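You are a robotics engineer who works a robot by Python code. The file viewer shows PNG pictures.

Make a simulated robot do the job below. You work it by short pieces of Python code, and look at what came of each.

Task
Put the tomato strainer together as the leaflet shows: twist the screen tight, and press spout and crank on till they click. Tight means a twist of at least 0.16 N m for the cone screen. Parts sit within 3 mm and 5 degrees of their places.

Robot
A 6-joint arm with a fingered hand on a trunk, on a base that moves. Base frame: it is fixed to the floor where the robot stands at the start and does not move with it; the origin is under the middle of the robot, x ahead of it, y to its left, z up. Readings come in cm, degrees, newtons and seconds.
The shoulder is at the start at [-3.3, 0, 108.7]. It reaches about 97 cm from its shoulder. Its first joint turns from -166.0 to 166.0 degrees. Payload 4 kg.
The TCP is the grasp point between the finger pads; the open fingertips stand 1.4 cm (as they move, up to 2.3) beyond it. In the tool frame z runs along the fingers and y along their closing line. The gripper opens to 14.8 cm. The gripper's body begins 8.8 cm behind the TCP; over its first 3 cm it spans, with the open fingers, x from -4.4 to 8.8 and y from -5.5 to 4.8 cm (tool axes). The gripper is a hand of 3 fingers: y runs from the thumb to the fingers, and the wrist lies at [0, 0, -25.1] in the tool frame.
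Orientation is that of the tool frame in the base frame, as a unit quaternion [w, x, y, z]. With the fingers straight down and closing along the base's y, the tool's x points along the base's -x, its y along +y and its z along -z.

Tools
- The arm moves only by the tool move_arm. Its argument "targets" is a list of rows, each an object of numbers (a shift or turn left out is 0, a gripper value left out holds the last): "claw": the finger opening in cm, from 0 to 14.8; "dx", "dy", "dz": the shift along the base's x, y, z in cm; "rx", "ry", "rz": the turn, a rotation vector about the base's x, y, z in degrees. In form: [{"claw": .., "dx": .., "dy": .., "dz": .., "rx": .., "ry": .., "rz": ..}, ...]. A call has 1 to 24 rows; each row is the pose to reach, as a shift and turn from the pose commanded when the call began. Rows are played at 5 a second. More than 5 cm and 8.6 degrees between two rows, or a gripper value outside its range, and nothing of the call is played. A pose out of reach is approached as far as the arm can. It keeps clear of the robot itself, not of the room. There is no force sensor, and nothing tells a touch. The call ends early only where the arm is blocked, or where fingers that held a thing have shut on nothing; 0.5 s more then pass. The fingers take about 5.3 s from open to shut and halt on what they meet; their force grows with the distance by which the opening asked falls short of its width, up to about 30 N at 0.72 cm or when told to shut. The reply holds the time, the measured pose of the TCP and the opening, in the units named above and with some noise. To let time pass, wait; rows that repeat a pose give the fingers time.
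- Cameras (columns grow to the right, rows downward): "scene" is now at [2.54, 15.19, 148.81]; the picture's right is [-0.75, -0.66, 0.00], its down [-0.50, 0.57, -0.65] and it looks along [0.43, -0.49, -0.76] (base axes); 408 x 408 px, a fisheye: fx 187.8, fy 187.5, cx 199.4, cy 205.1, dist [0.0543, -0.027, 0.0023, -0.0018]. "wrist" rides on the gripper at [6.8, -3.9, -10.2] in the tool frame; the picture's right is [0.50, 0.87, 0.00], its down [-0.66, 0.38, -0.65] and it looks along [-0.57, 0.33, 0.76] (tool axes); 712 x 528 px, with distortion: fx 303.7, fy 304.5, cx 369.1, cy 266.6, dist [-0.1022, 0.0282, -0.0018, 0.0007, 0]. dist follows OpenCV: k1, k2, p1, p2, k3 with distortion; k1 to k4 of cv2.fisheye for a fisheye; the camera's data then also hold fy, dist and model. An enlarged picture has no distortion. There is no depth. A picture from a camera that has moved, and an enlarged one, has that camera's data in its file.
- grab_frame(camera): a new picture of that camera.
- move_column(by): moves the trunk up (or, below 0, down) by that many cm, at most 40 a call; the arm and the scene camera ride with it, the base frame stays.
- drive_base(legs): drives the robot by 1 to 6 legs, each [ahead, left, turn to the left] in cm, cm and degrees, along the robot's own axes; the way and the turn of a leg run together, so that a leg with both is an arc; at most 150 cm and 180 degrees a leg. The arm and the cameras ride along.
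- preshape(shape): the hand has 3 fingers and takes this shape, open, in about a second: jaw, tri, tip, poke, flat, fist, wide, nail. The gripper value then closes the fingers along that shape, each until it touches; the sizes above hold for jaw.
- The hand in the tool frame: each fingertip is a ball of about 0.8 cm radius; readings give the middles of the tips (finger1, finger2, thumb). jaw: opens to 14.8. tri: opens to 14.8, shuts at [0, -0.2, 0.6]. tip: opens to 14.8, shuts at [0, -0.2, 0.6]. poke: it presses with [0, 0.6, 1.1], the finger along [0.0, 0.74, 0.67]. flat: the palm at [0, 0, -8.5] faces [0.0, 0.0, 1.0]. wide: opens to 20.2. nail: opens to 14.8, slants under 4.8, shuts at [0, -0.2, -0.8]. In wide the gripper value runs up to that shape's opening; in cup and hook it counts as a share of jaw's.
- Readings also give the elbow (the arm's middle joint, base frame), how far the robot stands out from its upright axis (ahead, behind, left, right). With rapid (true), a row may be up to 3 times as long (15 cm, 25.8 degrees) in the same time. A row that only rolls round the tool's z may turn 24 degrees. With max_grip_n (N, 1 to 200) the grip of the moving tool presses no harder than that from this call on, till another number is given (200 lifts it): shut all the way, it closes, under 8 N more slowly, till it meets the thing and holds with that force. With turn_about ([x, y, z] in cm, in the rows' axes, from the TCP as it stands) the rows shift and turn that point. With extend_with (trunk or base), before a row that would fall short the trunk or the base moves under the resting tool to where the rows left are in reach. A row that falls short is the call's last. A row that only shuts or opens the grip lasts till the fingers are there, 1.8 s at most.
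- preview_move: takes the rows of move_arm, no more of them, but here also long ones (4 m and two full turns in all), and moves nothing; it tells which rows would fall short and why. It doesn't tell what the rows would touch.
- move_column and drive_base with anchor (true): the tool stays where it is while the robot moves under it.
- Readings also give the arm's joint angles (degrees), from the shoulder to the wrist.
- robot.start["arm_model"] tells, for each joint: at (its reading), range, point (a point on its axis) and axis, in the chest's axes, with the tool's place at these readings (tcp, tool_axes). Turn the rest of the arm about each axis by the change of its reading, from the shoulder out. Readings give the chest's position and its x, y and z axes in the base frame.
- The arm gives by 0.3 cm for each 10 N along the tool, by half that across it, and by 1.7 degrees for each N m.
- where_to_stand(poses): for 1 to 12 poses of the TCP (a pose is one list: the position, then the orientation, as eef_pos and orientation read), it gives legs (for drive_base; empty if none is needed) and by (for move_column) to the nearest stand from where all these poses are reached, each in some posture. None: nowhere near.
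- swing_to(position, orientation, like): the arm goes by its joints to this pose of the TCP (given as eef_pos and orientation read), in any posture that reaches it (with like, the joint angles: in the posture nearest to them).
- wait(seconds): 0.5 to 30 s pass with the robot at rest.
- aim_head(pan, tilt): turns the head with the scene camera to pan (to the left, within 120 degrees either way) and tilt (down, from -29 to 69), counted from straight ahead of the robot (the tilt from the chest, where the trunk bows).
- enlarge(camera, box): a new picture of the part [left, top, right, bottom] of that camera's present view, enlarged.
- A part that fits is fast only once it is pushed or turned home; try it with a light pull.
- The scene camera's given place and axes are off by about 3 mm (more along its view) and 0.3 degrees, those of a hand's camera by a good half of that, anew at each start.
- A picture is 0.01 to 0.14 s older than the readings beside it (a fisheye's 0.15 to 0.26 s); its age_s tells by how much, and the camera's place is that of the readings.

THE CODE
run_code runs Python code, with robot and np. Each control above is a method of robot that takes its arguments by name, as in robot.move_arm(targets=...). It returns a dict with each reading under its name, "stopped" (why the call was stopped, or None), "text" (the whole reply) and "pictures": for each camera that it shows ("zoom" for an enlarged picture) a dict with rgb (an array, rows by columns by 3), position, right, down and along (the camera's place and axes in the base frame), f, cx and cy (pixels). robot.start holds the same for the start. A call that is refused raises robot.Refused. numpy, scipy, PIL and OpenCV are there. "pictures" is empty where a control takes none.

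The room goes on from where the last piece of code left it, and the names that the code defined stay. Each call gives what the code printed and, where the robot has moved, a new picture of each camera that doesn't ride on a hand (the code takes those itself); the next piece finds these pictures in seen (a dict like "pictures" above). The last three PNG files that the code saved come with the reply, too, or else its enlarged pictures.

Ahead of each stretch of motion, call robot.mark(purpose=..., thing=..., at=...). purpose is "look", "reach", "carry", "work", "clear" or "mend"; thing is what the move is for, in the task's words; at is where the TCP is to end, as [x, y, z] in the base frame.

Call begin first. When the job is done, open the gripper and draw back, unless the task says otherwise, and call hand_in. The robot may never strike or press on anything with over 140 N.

Request:
begin()

```text
The code runs in /workdir/runs/start0.
t: 0.0
eef_pos: [16.57, -30.4, 122.76]
orientation: [0.0, 0.0, 1.0, 0.0]
gripper_width: 14.81
shape: jaw
fingertips: [[7.09, 4.14, 0.58], [-7.09, 4.08, 0.64], [-0.01, -8.25, 0.64]]
joint angles: [66.3, -7.9, 0.0, 97.2, 8.5, 87.0, -156.5]
elbow: [2.1, 1.43, 145.68]
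trunk travel left (down, up): [-23.9, 7.8]
robot x, y, heading: [-0.11, -0.02, 0.2]
stands out: [26.0, 29.7, 35.2, 39.4]
chest position: [-6.21, 0.11, 109.25]
chest axes: [[0.9869, 0.0, -0.1611], [0.0, 1.0, 0.0], [0.1611, 0.0, 0.9869]]
head pan, tilt: [-48.6, 49.7]
at 0 s; pictures: scene
```

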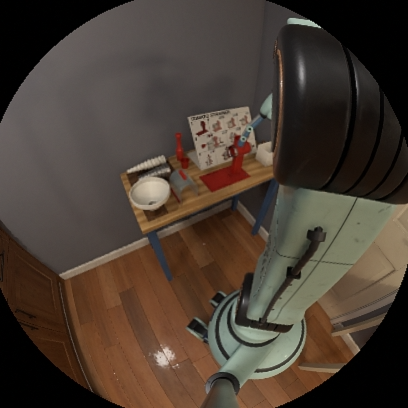

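```python
print(robot.start.keys()); print(robot.start['arm_model'])
r=robot.enlarge(camera='scene',box=[115,90,295,240])
print(r['text'])
print({k:(v if k!='rgb' else v.shape) for k,v in r['pictures']['zoom'].items()})
z0=r['pictures']['zoom']
z1=robot.enlarge(camera='scene',box=[185,102,257,174])['pictures']['zoom']
from PIL import Image
w0=robot.grab_frame(camera='wrist')['pictures']['wrist']
Image.fromarray(z0['rgb']).save('a.png');Image.fromarray(z1['rgb']).save('b.png');Image.fromarray(w0['rgb']).save('c.png')
print({k:(v if k!='rgb' else v.shape) for k,v in w0.items()})
```

```text
dict_keys(['stopped', 'text', 't', 'eef_pos', 'orientation', 'gripper_width', 'shape', 'fingertips', 'joint angles', 'elbow', 'trunk travel left (down, up)', 'robot x, y, heading', 'stands out', 'chest position', 'chest axes', 'head pan, tilt', 'pictures', 'arm_model'])
{'at': [66.34, -7.95, 0.0, 97.22, 8.51, 87.0, -156.51], 'range': [[-164.0, 164.0], [-84.0, 118.0], [0.0, 0.0], [2.0, 147.0], [-164.0, 164.0], [-115.0, 115.0], [-172.0, 172.0]], 'point': [[3.0, 0.0, -16.75], [3.0, 0.0, 0.0], [2.38, 1.42, 11.12], [2.43, 1.29, 37.61], [6.85, -8.79, 41.55], [16.28, -30.32, 41.85], [17.41, -30.32, 34.94]], 'axis': [[0.0, 0.0, -1.0], [0.9159, 0.4013, 0.0], [0.0, 0.0, 0.0], [0.9159, 0.4013, 0.0], [0.4013, -0.9159, 0.0127], [0.9051, 0.3986, 0.148], [0.1614, 0.0, -0.9869]], 'slides': [False, False, False, False, False, False, False], 'tcp': [20.33, -30.32, 17.11], 'tool_axes': [[-0.9869, -0.0001, -0.1614], [-0.0001, 1.0, 0.0], [0.1614, 0.0, -0.9869]]}
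1.85 times; it has an f, cx and cy of its own
{'position': array([  2.54,  15.19, 148.81]), 'right': array([-0.7506, -0.6608,  0.    ]), 'down': array([-0.5037,  0.5721, -0.6473]), 'along': array([ 0.4277, -0.4859, -0.7622]), 'f': 347.3, 'cx': 188.8, 'cy': 300.5, 'age_s': 0.189, 'rgb': (408, 408, 3)}
{'position': array([  9.79, -34.32, 133.1 ]), 'right': array([-4.997e-01,  8.662e-01, -4.000e-04]), 'down': array([0.6559, 0.3787, 0.6529]), 'along': array([ 0.5658,  0.326 , -0.7574]), 'f': 303.7, 'cx': 369.1, 'cy': 266.6, 'fy': 304.5, 'dist': array([-0.1022,  0.0282, -0.0018,  0.0007,  0.    ]), 'model': 'radial', 'age_s': 0.132, 'rgb': (528, 712, 3)}
at 0 s; pictures: a.png, b.png, c.png
```

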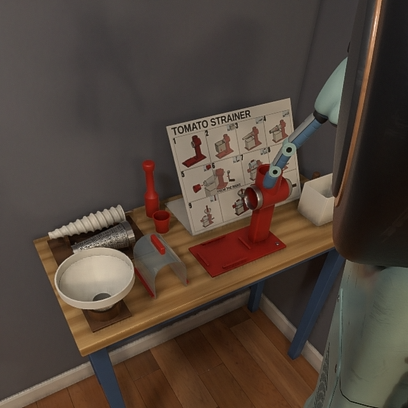

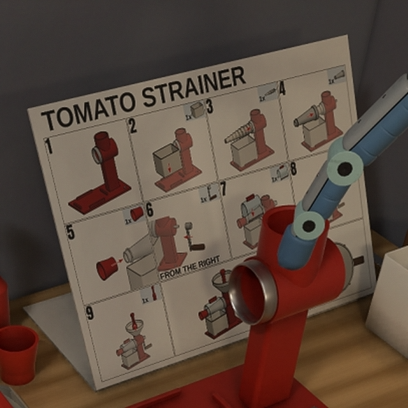

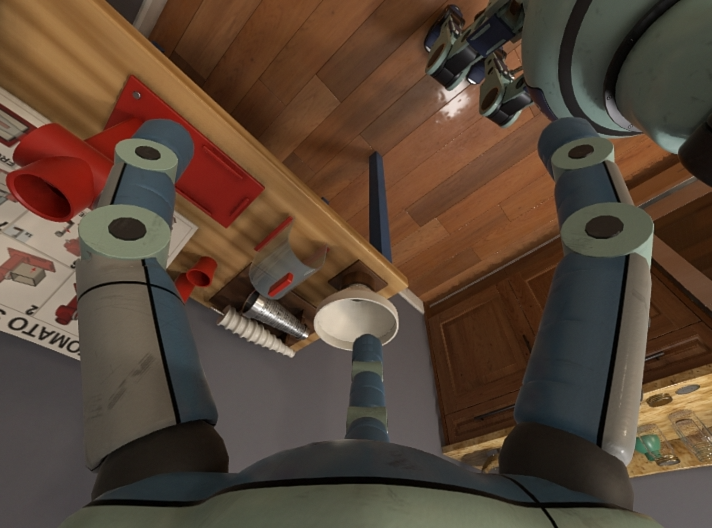

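```python
import cv2
def zoom(cam,box,name=None,up=2):
    p=robot.enlarge(camera=cam,box=[float(b) for b in box])['pictures']['zoom']
    if name:
        im=p['rgb']
        if up!=1: im=cv2.resize(im,None,fx=up,fy=up,interpolation=cv2.INTER_CUBIC)
        Image.fromarray(im).save(name)
    return p
za=zoom('scene',[190,112,230,152],'a.png',2.5)
zb=zoom('scene',[215,106,255,146],'b.png',2.5)
zc=zoom('scene',[195,135,235,175],'c.png',2.5)
```

```text
at 0 s; pictures: a.png, b.png, c.png
```

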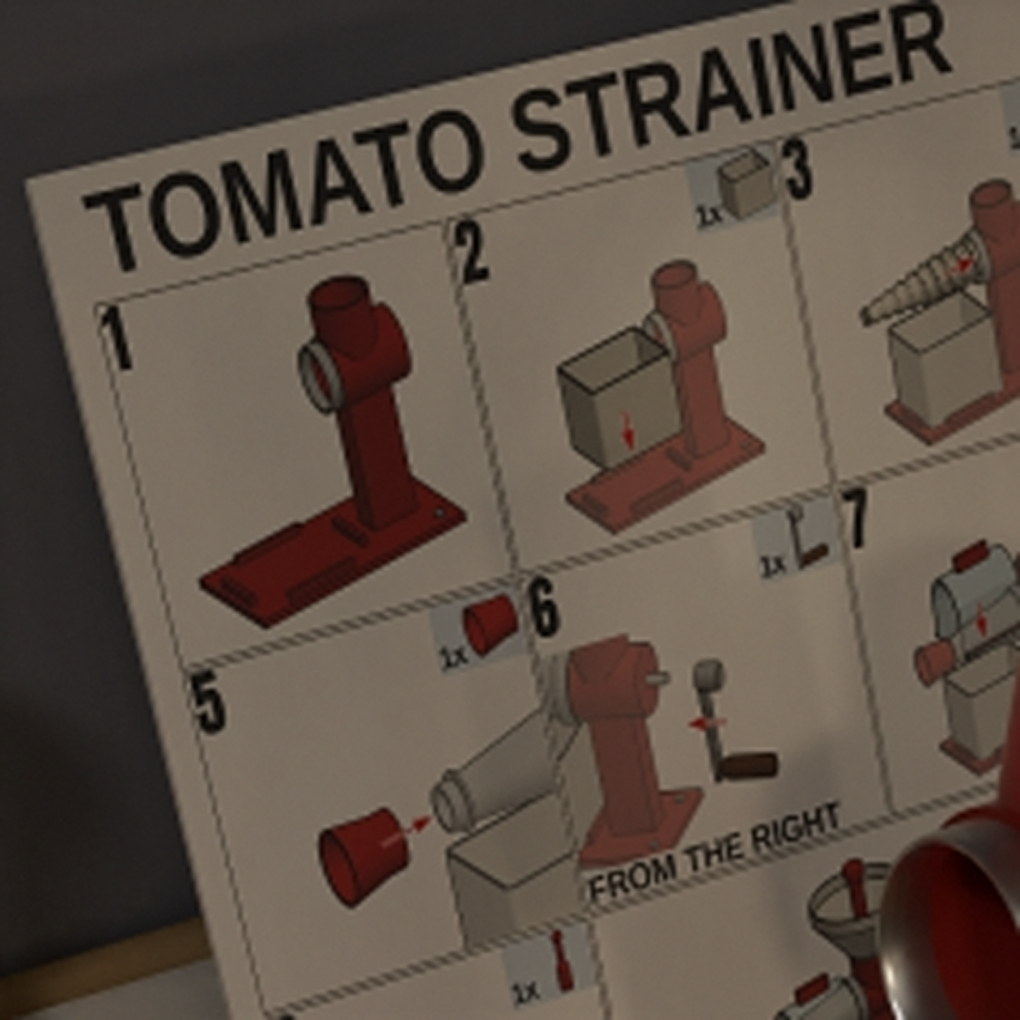

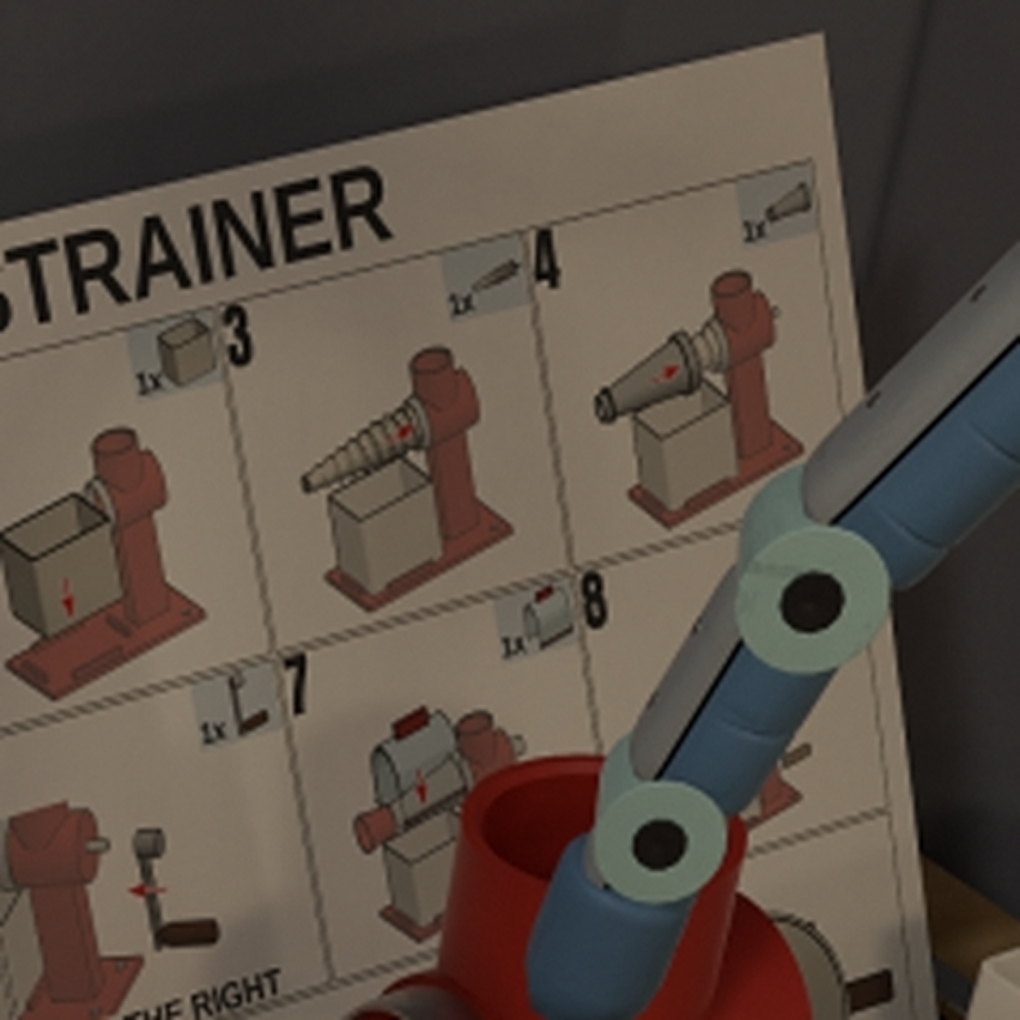

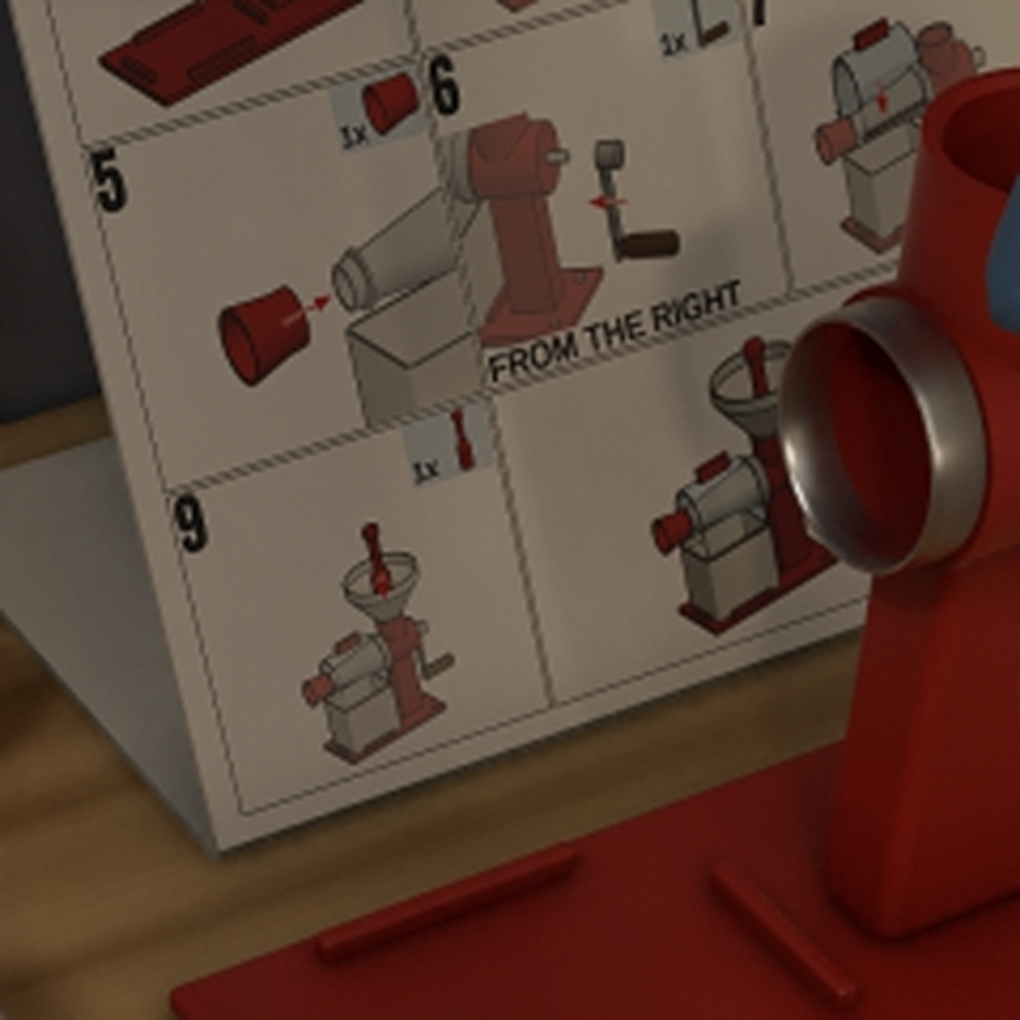

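```python
za=zoom('scene',[120,145,188,213],'a.png',2.5)
zb=zoom('scene',[155,128,223,196],'b.png',2.5)
zc=zoom('scene',[200,125,280,205],'c.png',2.5)
s0=robot.start['pictures']['scene']; print({k:(v if k!='rgb' else v.shape) for k,v in s0.items()})
```

```text
{'position': array([  2.54,  15.19, 148.81]), 'right': array([-0.7506, -0.6608,  0.    ]), 'down': array([-0.5037,  0.5721, -0.6473]), 'along': array([ 0.4277, -0.4859, -0.7622]), 'f': 187.8, 'cx': 199.4, 'cy': 205.1, 'fy': 187.5, 'dist': array([ 0.0543, -0.027 ,  0.0023, -0.0018]), 'model': 'fisheye', 'age_s': 0.189, 'rgb': (408, 408, 3)}
at 0 s; pictures: a.png, b.png, c.png
```

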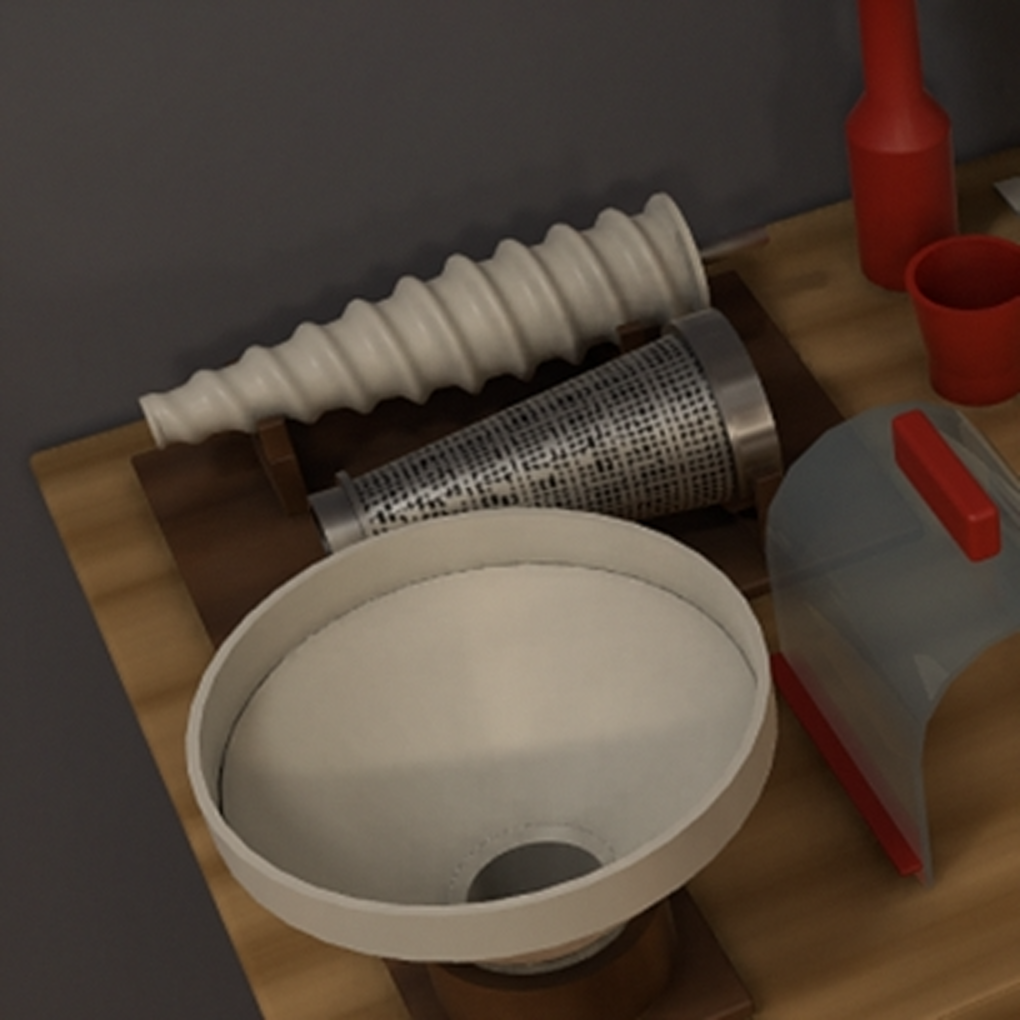

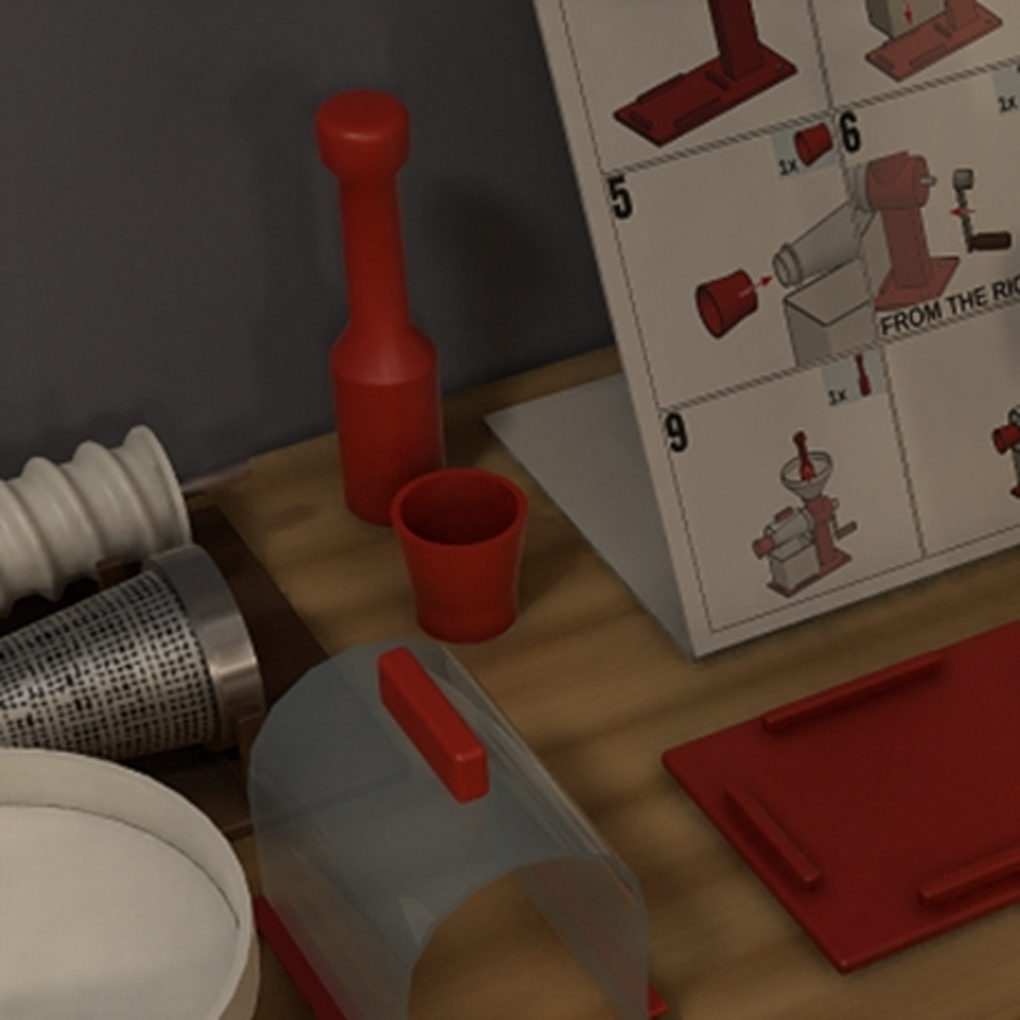

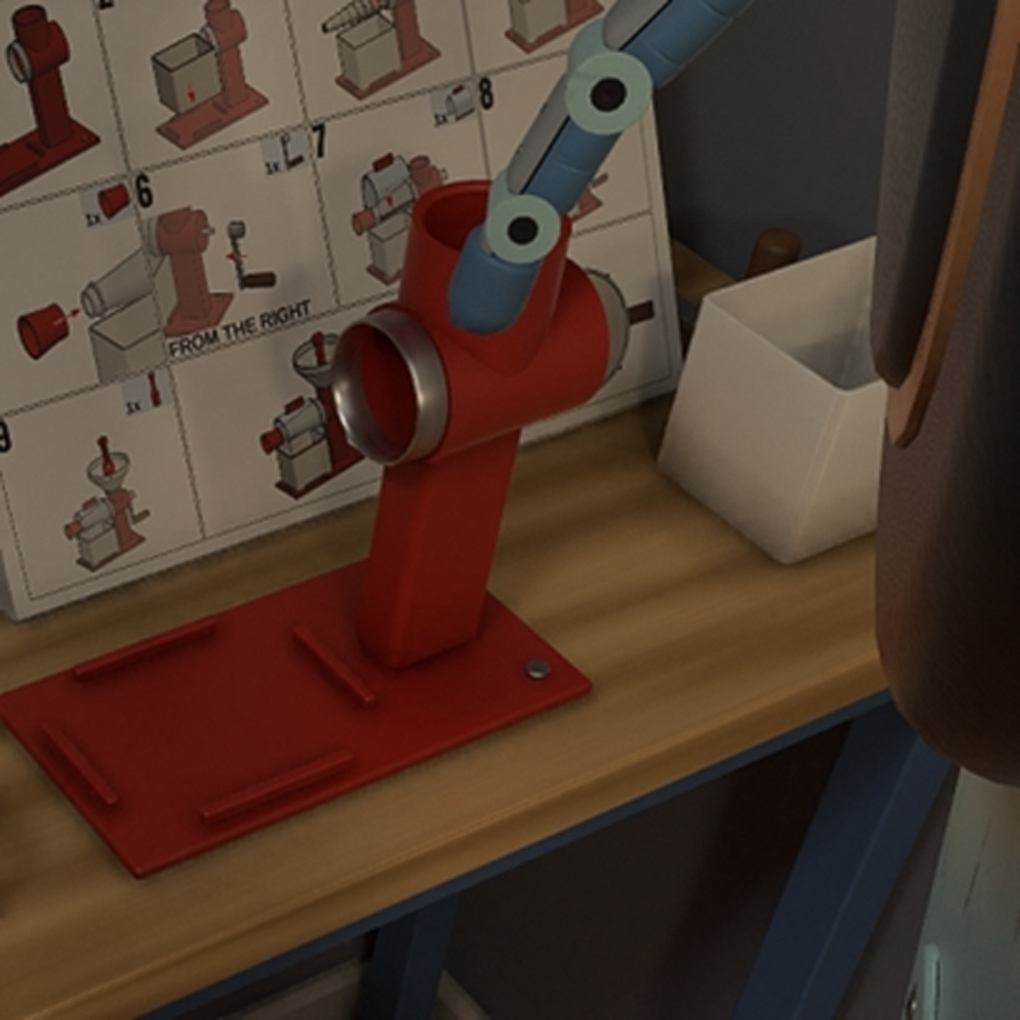

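```python
from scipy.spatial.transform import Rotation as Rot
from scipy.optimize import least_squares
np.set_printoptions(precision=3,suppress=True,linewidth=160)
def camR(p):
    M=np.stack([p['right'],p['down'],p['along']],1).astype(float)
    u,s,vt=np.linalg.svd(M); return u@vt
def Kmat(p): return np.array([[p['f'],0,p['cx']],[0,p.get('fy',p['f']),p['cy']],[0,0,1.]])
def ray(p,uv,up=1):
    uv=(np.array(uv,float)+.5)/up-.5
    pt=uv.reshape(1,1,2)
    if p.get('model')=='fisheye': n=cv2.fisheye.undistortPoints(pt,Kmat(p),np.array(p['dist'],float)).ravel()
    elif 'dist' in p: n=cv2.undistortPointsIter(pt,Kmat(p),np.array(p['dist'],float),None,None,(3,100,1e-9)).ravel()
    else: n=np.array([(uv[0]-p['cx'])/p['f'],(uv[1]-p['cy'])/p.get('fy',p['f'])])
    d=camR(p)@np.array([n[0],n[1],1]); return np.array(p['position'],float),d/np.linalg.norm(d)
def proj(p,X,up=1):
    X=np.atleast_2d(np.array(X,float)); c=(X-p['position'])@camR(p)
    if p.get('model')=='fisheye': uv=cv2.fisheye.projectPoints(c.reshape(-1,1,3),np.zeros(3),np.zeros(3),Kmat(p),np.array(p['dist'],float))[0].reshape(-1,2)
    elif 'dist' in p: uv=cv2.projectPoints(c.reshape(-1,1,3),np.zeros(3),np.zeros(3),Kmat(p),np.array(p['dist'],float))[0].reshape(-1,2)
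    else: uv=np.stack([c[:,0]/c[:,2]*p['f']+p['cx'],c[:,1]/c[:,2]*p.get('fy',p['f'])+p['cy']],1)
    return (uv+.5)*up-.5
def onz(p,uv,z,up=1):
    o,d=ray(p,uv,up); return o+d*(z-o[2])/d[2]
def onplane(p,uv,P0,n,up=1):
    o,d=ray(p,uv,up); return o+d*np.dot(np.array(P0)-o,n)/np.dot(d,n)
def tri(*rs):
    A=np.zeros((3,3));b=np.zeros(3)
    for o,d in rs:
        M=np.eye(3)-np.outer(d,d);A+=M;b+=M@o
    X=np.linalg.solve(A,b)
    return X,[round(float(np.linalg.norm(np.cross(X-o,d))),2) for o,d in rs]
def save(p,name,up=2,gamma=1):
    im=p['rgb'] if isinstance(p,dict) else p
    if gamma!=1: im=(255*(im/255.)**gamma).astype(np.uint8)
    if up!=1: im=cv2.resize(im,None,fx=up,fy=up,interpolation=cv2.INTER_CUBIC)
    Image.fromarray(im).save(name)
sa,sb,sc=za,zb,zc
wa=zoom('wrist',[0,50,290,265],'a.png',1.5)
wb=zoom('wrist',[170,190,420,375],'b.png',1.5)
print(wa['rgb'].shape)
```

```text
(526, 712, 3)
at 0 s; pictures: a.png, b.png
```

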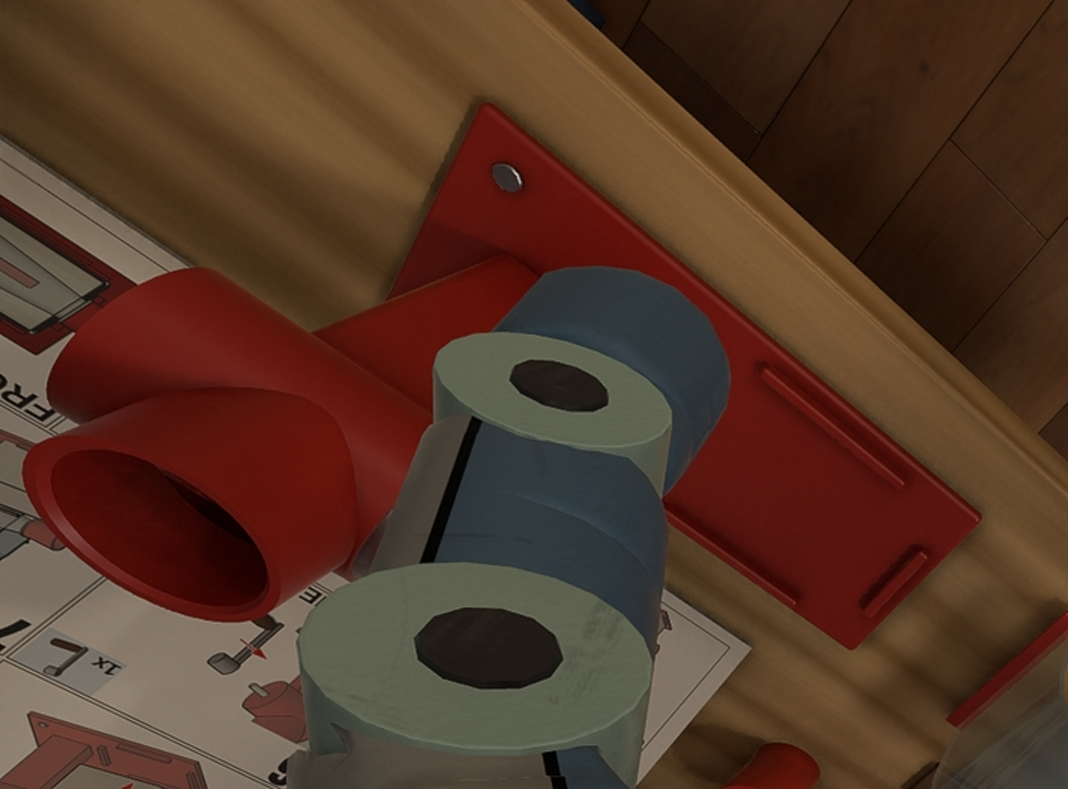

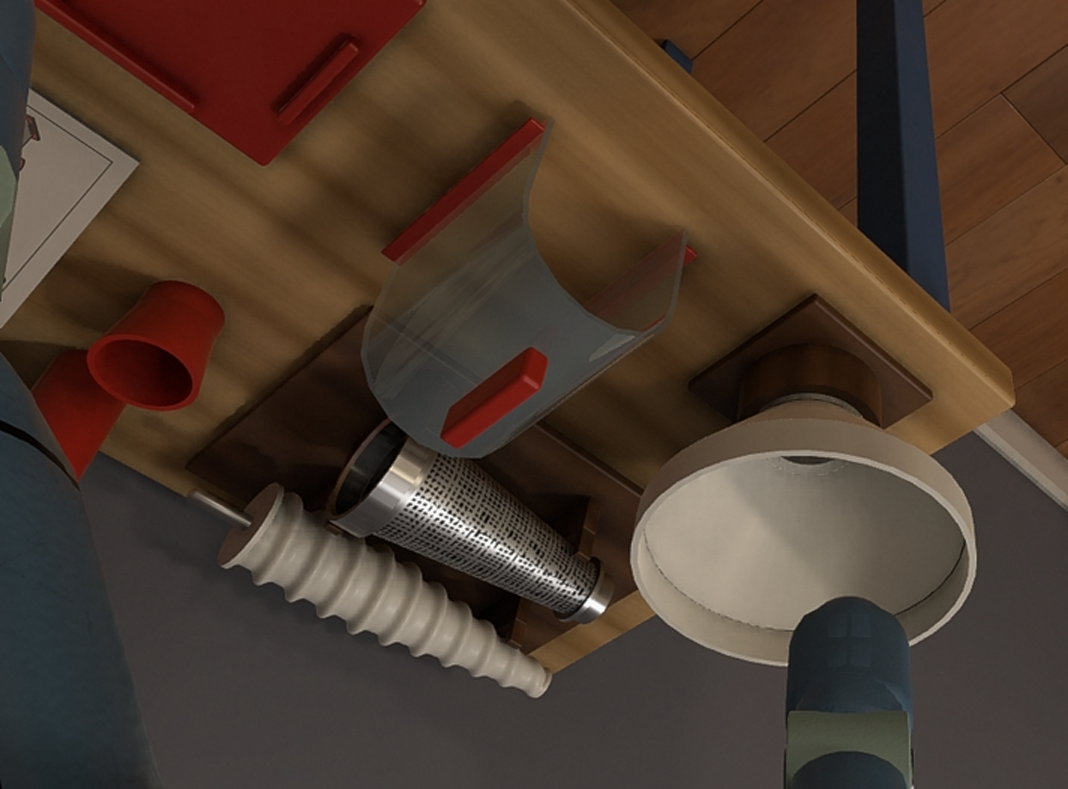

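```python
def T2(n,a,ua,b,ub,upa=2.5,upb=1.5):
    X,e=tri(ray(a,ua,upa),ray(b,ub,upb)); print(n,X,e); return X
T2('screw',sc,(538,668),wa,(507,177))
A=T2('plate nr',sc,(591,686),wa,(484,104))
B=T2('plate nl',sc,(138,873),wa,(980,516))
C=T2('plate fl',sb,(664,759),wa,(851,649))
print(np.linalg.norm(A-B),np.linalg.norm(C-B),np.degrees(np.arctan2(*(B-A)[[1,0]])),np.degrees(np.arctan2(*(C-B)[[1,0]])))
T2('leaflet',sb,(695,658),wb,(139,162))
T2('spout top',sb,(459,507),wb,(142,371))
T2('shaft tip',sa,(768,236),wb,(191,495))
T2('auger tip',sa,(150,421),wb,(545,684))
T2('guard handle near',sb,(470,757),wb,(538,382))
T2('guard handle far',sb,(394,652),wb,(449,441))
T2('neck top',sc,(492,221),wa,(152,527))
T2('hopper',sa,(481,708),wb,(803,558))
T2('hopper stand corner',sa,(751,1003),wb,(815,298))
```

```text
screw [ 35.824 -62.361  81.093] [0.19, 0.19]
plate nr [ 33.521 -63.732  80.364] [0.18, 0.18]
plate nl [ 41.528 -38.708  81.062] [0.04, 0.04]
plate fl [ 54.028 -42.949  81.128] [0.23, 0.23]
26.283384311599644 13.199684917893718 72.25551241800578 -18.739420435451617
leaflet [ 57.091 -48.374  81.113] [0.18, 0.18]
spout top [ 66.452 -44.757  85.873] [0.11, 0.11]
shaft tip [ 74.068 -40.503  86.562] [0.28, 0.28]
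auger tip [ 82.227 -16.51   86.759] [0.04, 0.04]
guard handle near [ 48.792 -27.871  93.966] [0.08, 0.08]
guard handle far [ 54.433 -30.066  93.856] [0.11, 0.11]
neck top [ 41.448 -59.879 103.404] [0.25, 0.25]
hopper [ 54.333 -11.807  93.565] [0.04, 0.04]
hopper stand corner [ 47.985 -14.953  81.41 ] [0.05, 0.05]
at 0 s; pictures: none, as the robot has not moved
```

```python
za=zoom('scene',[130,150,330,400],'a.png',2.5)
zb=zoom('scene',[190,150,290,250],'b.png',2.5)
save(robot.grab_frame(camera='scene')['pictures']['scene'],'c.png',2.5,0.7)
```

```text
at 0 s; pictures: a.png, b.png, c.png
```

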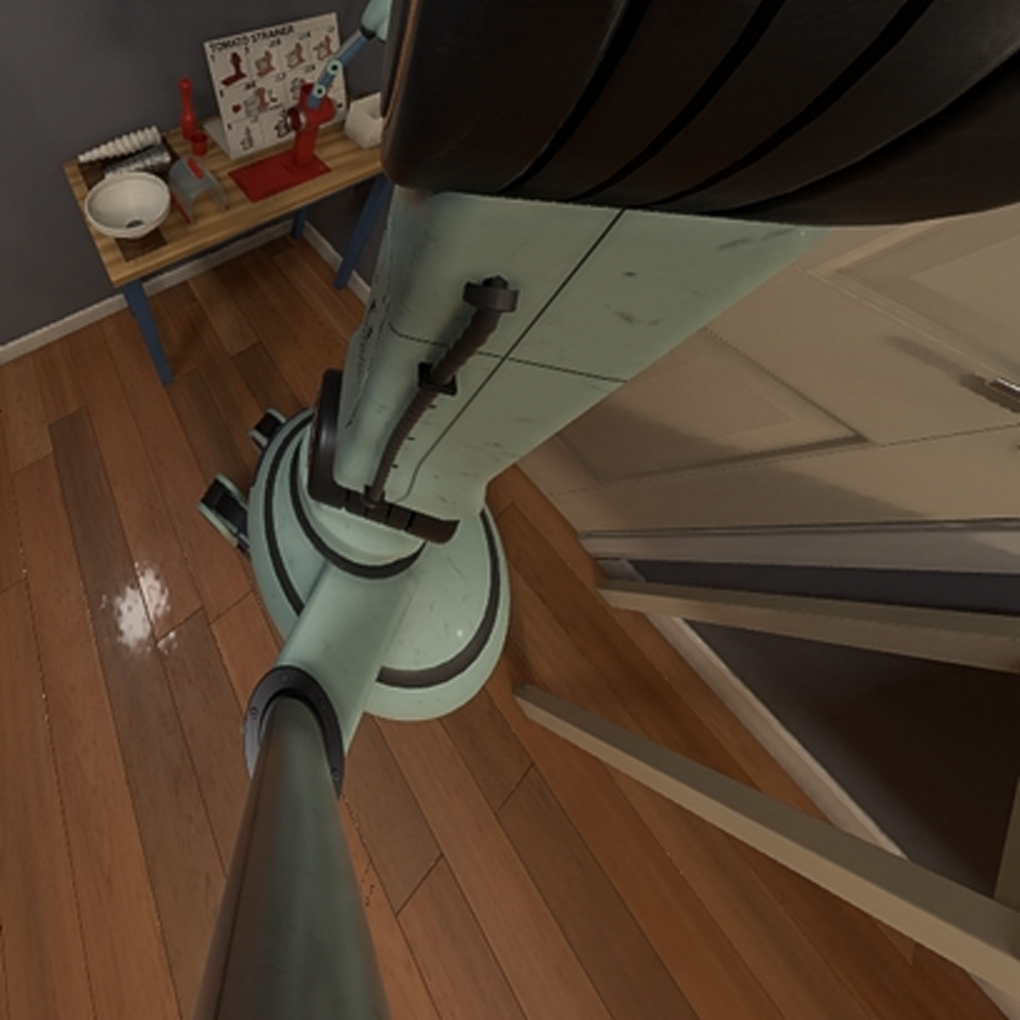

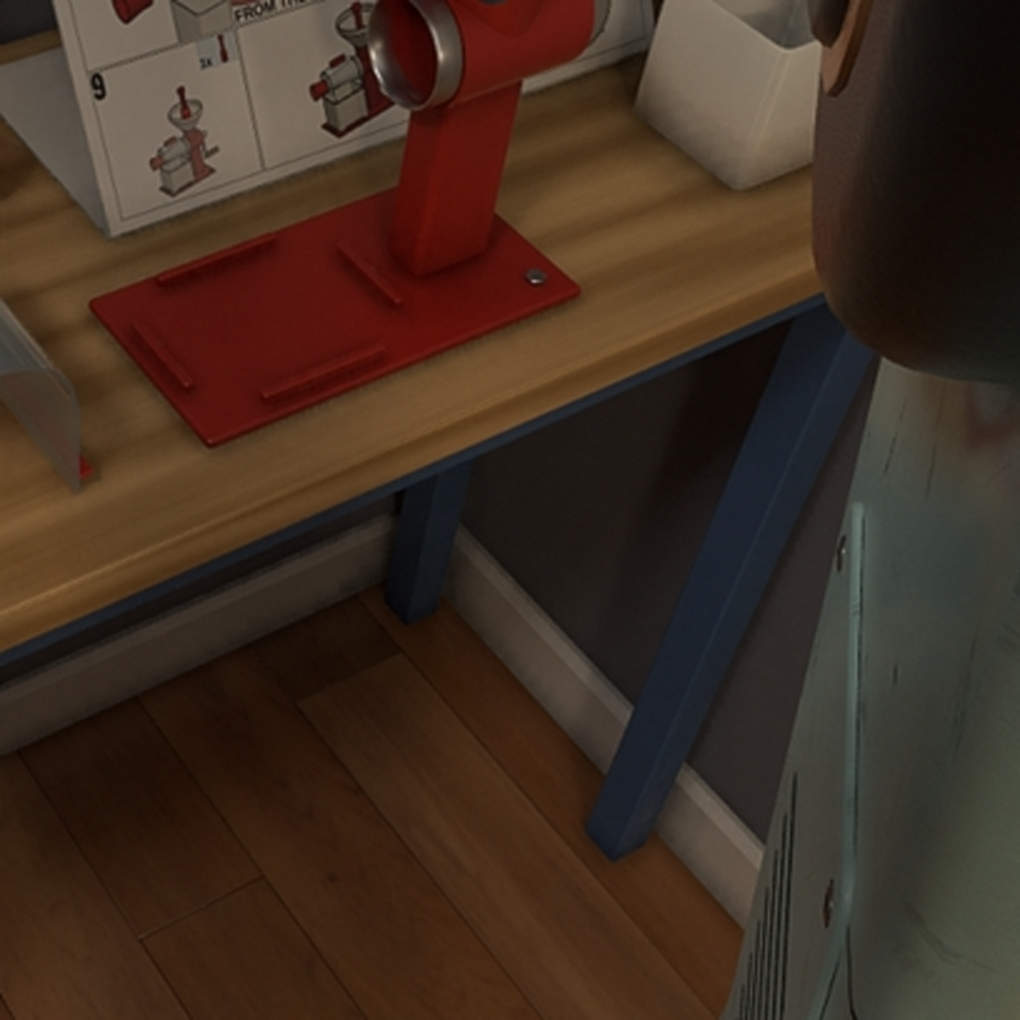

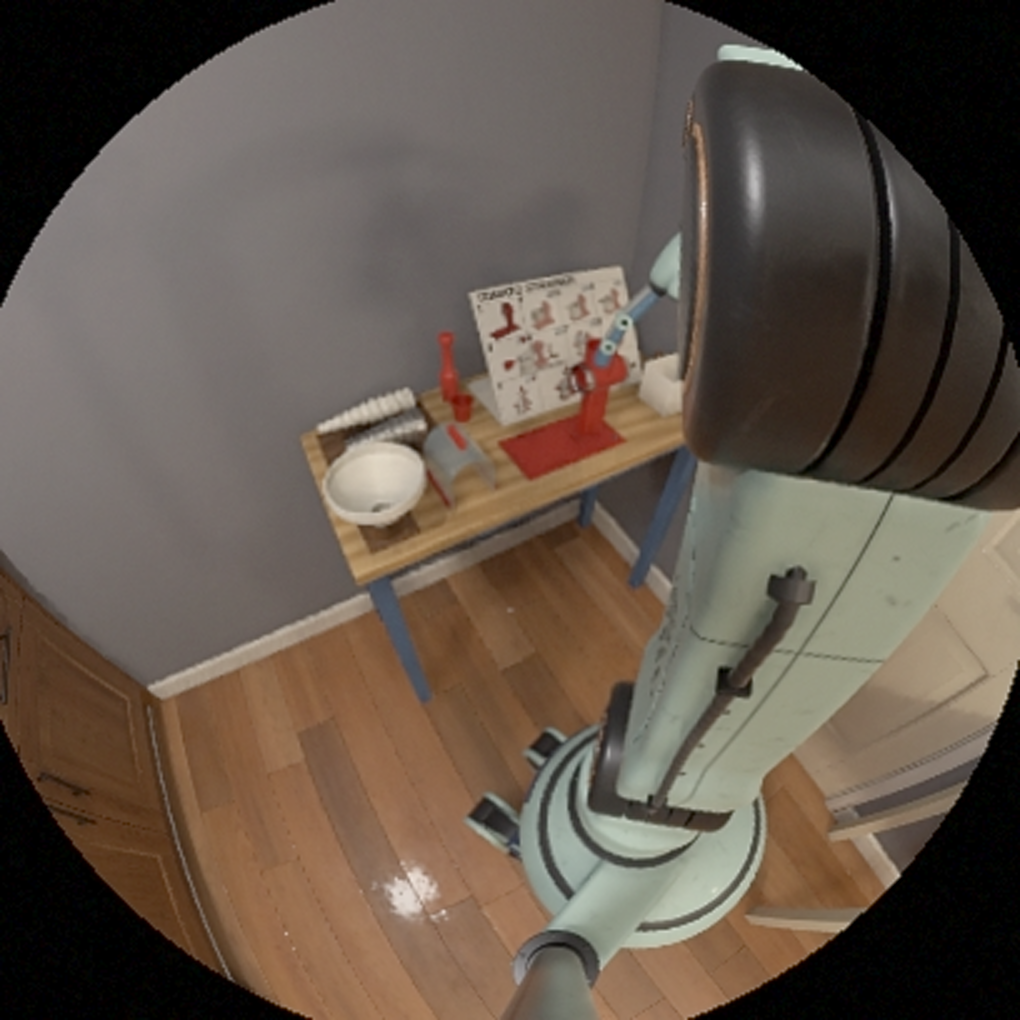

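```python
TH=np.radians(-18.5)
def setframe(th):
    global TH,RT,V,U,Z
    TH=th; RT=Rot.from_euler('z',th).as_matrix(); V,U,Z=RT[:,0].copy(),RT[:,1].copy(),RT[:,2].copy()
setframe(TH)
def tb(X): return np.array(X,float)@RT      # world -> (b depth, a left, z)
def W(b,a=None,z=None): return (np.array([b,a,z],float) if a is not None else np.array(b,float))@RT.T
for n,uv in dict(rwall1=(445,603),rwall2=(745,930),bwall1=(0,757),bwall2=(385,583),legfr=(613,860),legbr=(408,622)).items(): print(n,tb(onz(zb,uv,0,2.5)))
for n,uv in dict(legfl=(168,386),door=(580,535),leg2=(520,700),leg3=(600,595),wall=(900,935)).items(): print(n,tb(onz(za,uv,0,2.5)))
for n,uv in dict(tfl=(111,280),tbl=(64,163),tfr=(380,163)).items(): print(n,tb(onz(za,uv,80.5,2.5)))
for n,uv in dict(tub1=(658,465),tub2=(787,562),tub3=(876,527),leafR=(672,392),leafL=(17,618)).items(): print(n,tb(onz(sc,uv,80.5,2.5)))
for z in (89,90,91,92,93):print(z,tb(onz(sc,(705,296),z,2.5)),tb(onz(sc,(838,392),z,2.5)))
AM=robot.start['arm_model']
JI=[0,1,3,4,5,6]
def fkc(q):
    R=np.eye(3);t=np.zeros(3);pts=[]
    for i in range(7):
        p=np.array(AM['point'][i]); pts.append(R@p+t)
        if i==2: continue
        ax=np.array(AM['axis'][i]);ax=ax/np.linalg.norm(ax)
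        Ri=Rot.from_rotvec(ax*np.radians(q[i]-AM['at'][i])).as_matrix()
        t=t+R@(p-Ri@p);R=R@Ri
    return R@np.array(AM['tcp'])+t,R@np.array(AM['tool_axes']).T,np.array(pts)
print(fkc([0,0,0,0,0,0,0]))
print(fkc([0,0,0,90,0,90,0]))
```

```text
rwall1 [ 82.621 -79.039   0.   ]
rwall2 [ 36.311 -79.061   0.   ]
bwall1 [ 89.272 -27.136   0.   ]
bwall2 [ 88.249 -75.039   0.   ]
legfr [ 48.472 -73.318   0.   ]
legbr [ 82.515 -73.912   0.   ]
legfl [49.31  12.328  0.   ]
door [-55.701 -79.903   0.   ]
leg2 [-65.946 -33.406   0.   ]
leg3 [-65.939 -71.155   0.   ]
wall [-122.503  -71.475    0.   ]
tfl [47.879 15.493 80.5  ]
tbl [92.593 14.401 80.5  ]
tfr [ 47.255 -63.69   80.5  ]
tub1 [ 63.841 -64.664  80.5  ]
tub2 [ 54.099 -64.716  80.5  ]
tub3 [ 53.949 -70.825  80.5  ]
leafR [ 68.71  -70.002  80.5  ]
leafL [ 70.089 -28.218  80.5  ]
89 [ 65.617 -66.779  89.   ] [ 55.772 -66.44   89.   ]
90 [ 64.48  -65.408  90.   ] [ 54.799 -65.075  90.   ]
91 [ 63.343 -64.037  91.   ] [ 53.826 -63.71   91.   ]
92 [ 62.205 -62.666  92.   ] [ 52.854 -62.344  92.   ]
93 [ 61.068 -61.295  93.   ] [ 51.881 -60.979  93.   ]
(array([ 3.008, -0.008, 97.075]), array([[ 0., -1.,  0.],
       [ 1.,  0.,  0.],
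       [-0.,  0.,  1.]]), array([[  3.   ,   0.   , -16.75 ],
       [  3.   ,   0.   ,   0.   ],
       [  3.003,   0.002,  11.227],
       [  6.805,  -0.004,  37.444],
       [  3.006,  -0.001,  48.499],
       [  3.005,  -0.004,  72.006],
       [  3.006,  -0.004,  79.008]]))
(array([41.364, -0.006, 16.175]), array([[-0.,  1., -0.],
       [ 1.,  0.,  0.],
       [ 0., -0., -1.]]), array([[  3.   ,   0.   , -16.75 ],
       [  3.   ,   0.   ,   0.   ],
       [  3.003,   0.002,  11.227],
       [  6.805,  -0.004,  37.444],
       [ 17.861,  -0.001,  41.243],
       [ 41.367,  -0.004,  41.244],
       [ 41.366,  -0.003,  34.242]]))
at 0 s; pictures: none, as the robot has not moved
```

```python
LO=np.array([r[0] for r in AM['range']]);HI=np.array([r[1] for r in AM['range']])
def chest_of(r): return np.array(r['chest position']),np.array(r['chest axes']).T
def fk(q,ch):
    p,R,pts=fkc(q); return ch[1]@p+ch[0],ch[1]@R,pts@ch[1].T+ch[0]
def ik(P,R,ch,q0):
    def f(x):
        q=np.zeros(7);q[JI]=x;p,Rr,_=fk(q,ch)
        return np.r_[p-P,20*Rot.from_matrix(Rr@R.T).as_rotvec()]
    s=least_squares(f,np.array(q0,float)[JI]);q=np.zeros(7);q[JI]=s.x
    return q,np.linalg.norm(s.fun),bool(np.all(q>=LO-1e-6)&np.all(q<=HI+1e-6))
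def rv(ax,deg): return Rot.from_rotvec(np.array(ax,float)/np.linalg.norm(ax)*np.radians(deg)).as_matrix()
def quat(R): q=Rot.from_matrix(R).as_quat(); return [float(q[3]),float(q[0]),float(q[1]),float(q[2])]
def qR(q): return Rot.from_quat([q[1],q[2],q[3],q[0]]).as_matrix()
def R0(): return np.stack([U,V,-Z],1)
ch0=chest_of(robot.start)
def chest_at(b,a,h=None):
    Rz=RT if h is None else rv(Z,h)
    return W(b,a,0)+Rz@ch0[0],Rz@ch0[1]
poses=dict(tub=(W(59,-71,88),R0()),tub2=(W(58,-32,89),R0()),auger=(W(83,3,87),rv(U,-25)@R0()),auger0=(W(83,3,87),R0()),screen=(W(73,-3,86),rv(U,-20)@R0()),
 tw1=(W(58,-32,97),rv(U,-70)@R0()),tw2=(W(58,-32,97),rv(U,40)@R0()),
 spout=(W(77,-21,84),R0()),spout2=(W(58,-24,97),rv(V,-75)@R0()),crank=(W(76,-70,85),R0()),crank2=(W(58,-52,97),rv(V,60)@R0()),hopper=(W(55,6,92),R0()),pl=(W(84,-21,96),R0()),pl2=(W(58,-44,132),R0()))
for st in [(18,-33),(20,-30)]:
    print(st)
    for n,(P,R) in poses.items():
        q,e,ok=ik(P,R,chest_at(*st),[0,30,0,80,0,70,0]);print(n,q.round(0),round(e,2),ok)
print(robot.where_to_stand(poses=[list(map(float,P))+quat(R) for n,(P,R) in poses.items() if n not in('auger0','tub2')]))
zz=zoom('wrist',[400,0,712,231],'a.png',1.5)
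```

```text
(18, -33)
tub [ 42.  39.   0.  84.   8.  51. -46.] 0.0 True
tub2 [ -1.  18.   0. 118.  -0.  35.   2.] 0.0 True
auger [-32.  56.   0.  53. -26.  44.  47.] 0.0 True
auger0 [-28.  74.   0.  12.  -4.  79.  28.] 2.98 True
screen [-31.  40.   0.  86. -29.  32.  53.] 0.0 True
tw1 [ -3.  18.   0. 160.   3. -78.  -0.] 0.0 False
tw2 [-1. 35.  0. 81.  0. 95.  1.] 0.0 True
spout [-11.  47.   0.  70.  -2.  54.  12.] 0.0 True
spout2 [-37.  43.   0.  94. -54. 101.  65.] 0.0 True
crank [ 32.  67.   0.  29.   5.  76. -32.] 0.0 True
crank2 [ 44.  44.   0.  82.  44.  99. -60.] 0.0 True
hopper [-45.  32.   0.  89.  -8.  52.  50.] 0.0 True
pl [-10.  56.   0.  32.  -2.  83.  10.] 0.0 True
pl2 [ 18.   4.   0.  62.   3. 105. -17.] 0.0 True
(20, -30)
tub [ 45.  40.   0.  83.   8.  51. -50.] 0.0 True
tub2 [  3.  16.   0. 122.   1.  33.  -4.] 0.0 True
auger [-31.  50.   0.  66. -28.  38.  49.] 0.0 True
auger0 [-27.  73.   0.  12.  -4.  84.  27.] 1.02 True
screen [-30.  36.   0.  94. -32.  27.  55.] 0.0 True
tw1 [  7.  18.   0. 163.  -7. -81.  -0.] 0.0 False
tw2 [ 2. 32.  0. 86. -1. 92. -2.] 0.0 True
spout [-9. 43.  0. 78. -2. 50. 10.] 0.0 True
spout2 [-36.  40.   0. 102. -54.  97.  68.] 0.0 True
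crank [ 35.  67.   0.  30.   5.  76. -36.] 0.0 True
crank2 [ 47.  45.   0.  80.  41. 101. -62.] 0.0 True
hopper [-45.  28.   0.  98.  -9.  48.  50.] 0.0 True
pl [-8. 48.  0. 48. -1. 75.  8.] 0.0 True
pl2 [ 23.   3.   0.  64.   4. 105. -22.] 0.0 True
{'stopped': None, 'text': 'legs: None\nby: None', 'legs': None, 'by': None, 'pictures': {}}
at 0 s; pictures: scene, a.png
```

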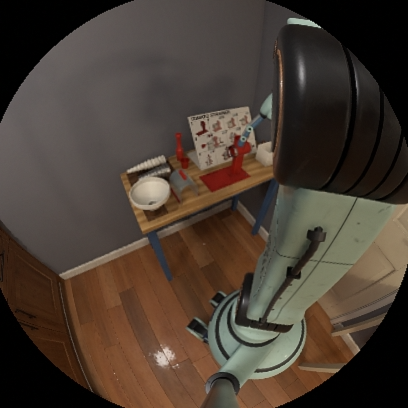

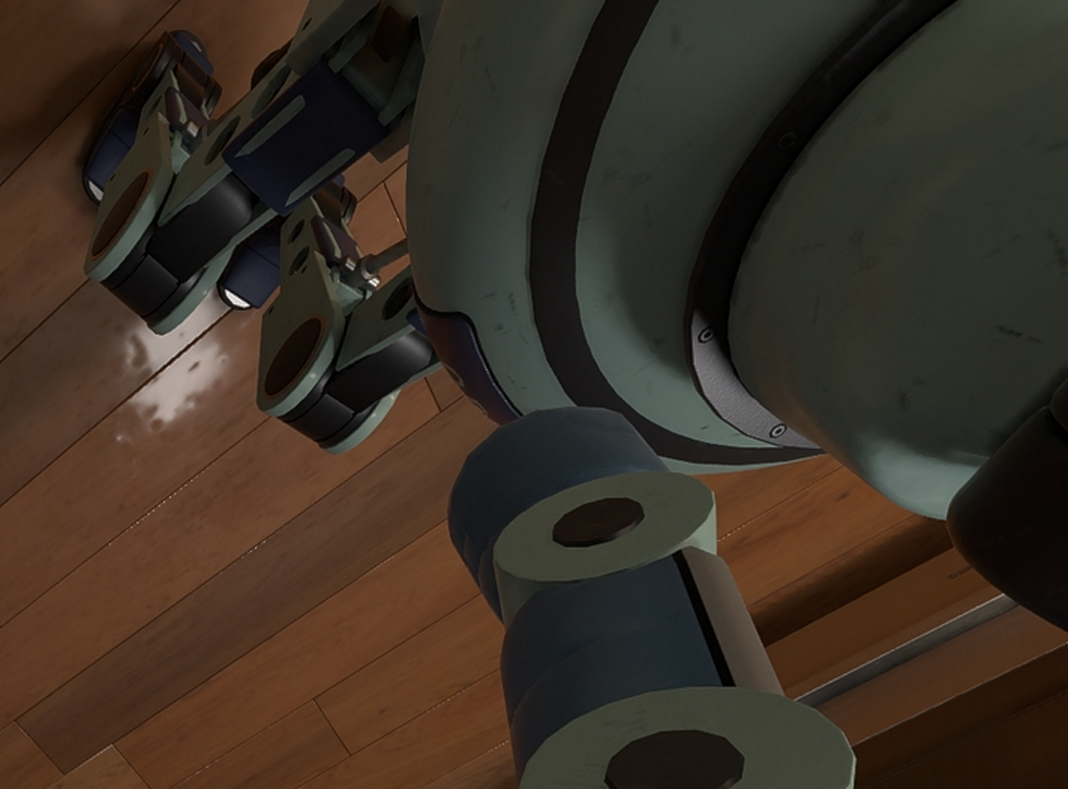

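```python
def leg_to(r,b,a,hd):
    x,y,h=r['robot x, y, heading'];d=W(b,a,0)-[x,y,0];th=hd-h
    v=rv(Z,-(h+th/2))@d/np.sinc(np.radians(th)/2/np.pi)
    return [float(v[0]),float(v[1]),float(th)]
LOG=[]
def show(r):
    global last
    last=r;LOG.append({k:v for k,v in r.items() if k!='pictures'})
    R=qR(r['orientation'])
    print('t',r['t'],'stopped',r['stopped'],'tcp(b,a,z)',tb(r['eef_pos']).round(2),'rot',tb(np.degrees(Rot.from_matrix(R@R0().T).as_rotvec())).round(1),'w',r['gripper_width'],'q',r['joint angles'])
    print('  tips',r['fingertips'],'base',r['robot x, y, heading'],'chest',r['chest position'])
def mark(p,t,at): robot.mark(purpose=p,thing=t,at=[round(float(x),1) for x in at])
lg=leg_to(robot.start,17,-31,-18.5);print(lg)
mark('reach','tub',W(17,-31,0)+RT@np.array(robot.start['eef_pos']))
r=robot.drive_base(legs=[lg]);show(r);print(r['text'])
r=robot.aim_head(pan=-22,tilt=50);show(r)
```

```text
[11.895878132181565, -33.46112662416165, -18.7]
t 3.4 stopped None tcp(b,a,z) [ 33.24 -62.57 122.75] rot [ 0.1 -0.1 89.4] w 14.81 q [66.4, -7.9, 0.0, 97.2, 8.5, 87.0, -156.5]
  tips [[7.09, 4.14, 0.58], [-7.09, 4.08, 0.64], [-0.01, -8.25, 0.64]] base [5.69, -35.91, -19.0] chest [0.03, -33.57, 109.25]
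t: 3.4
eef_pos: [11.67, -69.88, 122.75]
orientation: [0.0, 0.166, 0.986, 0.001]
gripper_width: 14.81
shape: jaw
fingertips: [[7.09, 4.14, 0.58], [-7.09, 4.08, 0.64], [-0.01, -8.25, 0.64]]
joint angles: [66.4, -7.9, 0.0, 97.2, 8.5, 87.0, -156.5]
elbow: [8.4, -35.4, 145.55]
trunk travel left (down, up): [-23.9, 7.8]
robot x, y, heading: [5.69, -35.91, -19.0]
stands out: [26.0, 29.7, 35.1, 39.5]
chest position: [0.03, -33.57, 109.25]
chest axes: [[0.9329, -0.3219, -0.1615], [0.3263, 0.9453, 0.0008], [0.1524, -0.0534, 0.9869]]
head pan, tilt: [-48.6, 49.7]
t 4.7 stopped None tcp(b,a,z) [ 33.18 -62.4  122.83] rot [ 0.   0.  89.4] w 14.81 q [66.3, -7.9, 0.0, 97.2, 8.5, 87.0, -156.5]
  tips [[7.09, 4.14, 0.58], [-7.09, 4.08, 0.64], [-0.01, -8.25, 0.64]] base [5.7, -35.88, -19.0] chest [-0.03, -33.53, 109.14]
at 5 s; pictures: scene
```

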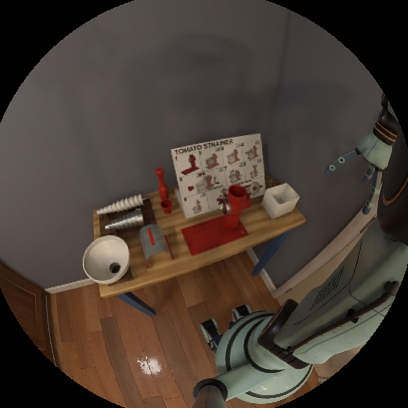

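```python
s1=seen['scene'];print({k:(v if k!='rgb' else v.shape) for k,v in s1.items()})
L1=zoom('scene',[200,130,270,200]);save(L1,'a.png',2.5,.7)
tub1=zoom('scene',[245,165,310,230]);save(tub1,'b.png',2.5,.7)
pl1=zoom('scene',[178,180,256,258]);save(pl1,'c.png',2.5,.7)
```

```text
{'position': array([ 16.12, -19.93, 148.76]), 'right': array([-0.656, -0.755,  0.   ]), 'down': array([-0.579,  0.503, -0.642]), 'along': array([ 0.485, -0.421, -0.767]), 'f': 187.8, 'cx': 199.4, 'cy': 205.1, 'fy': 187.5, 'dist': array([ 0.054, -0.027,  0.002, -0.002]), 'model': 'fisheye', 'age_s': 0.172, 'rgb': (408, 408, 3)}
at 5 s; pictures: a.png, b.png, c.png
```

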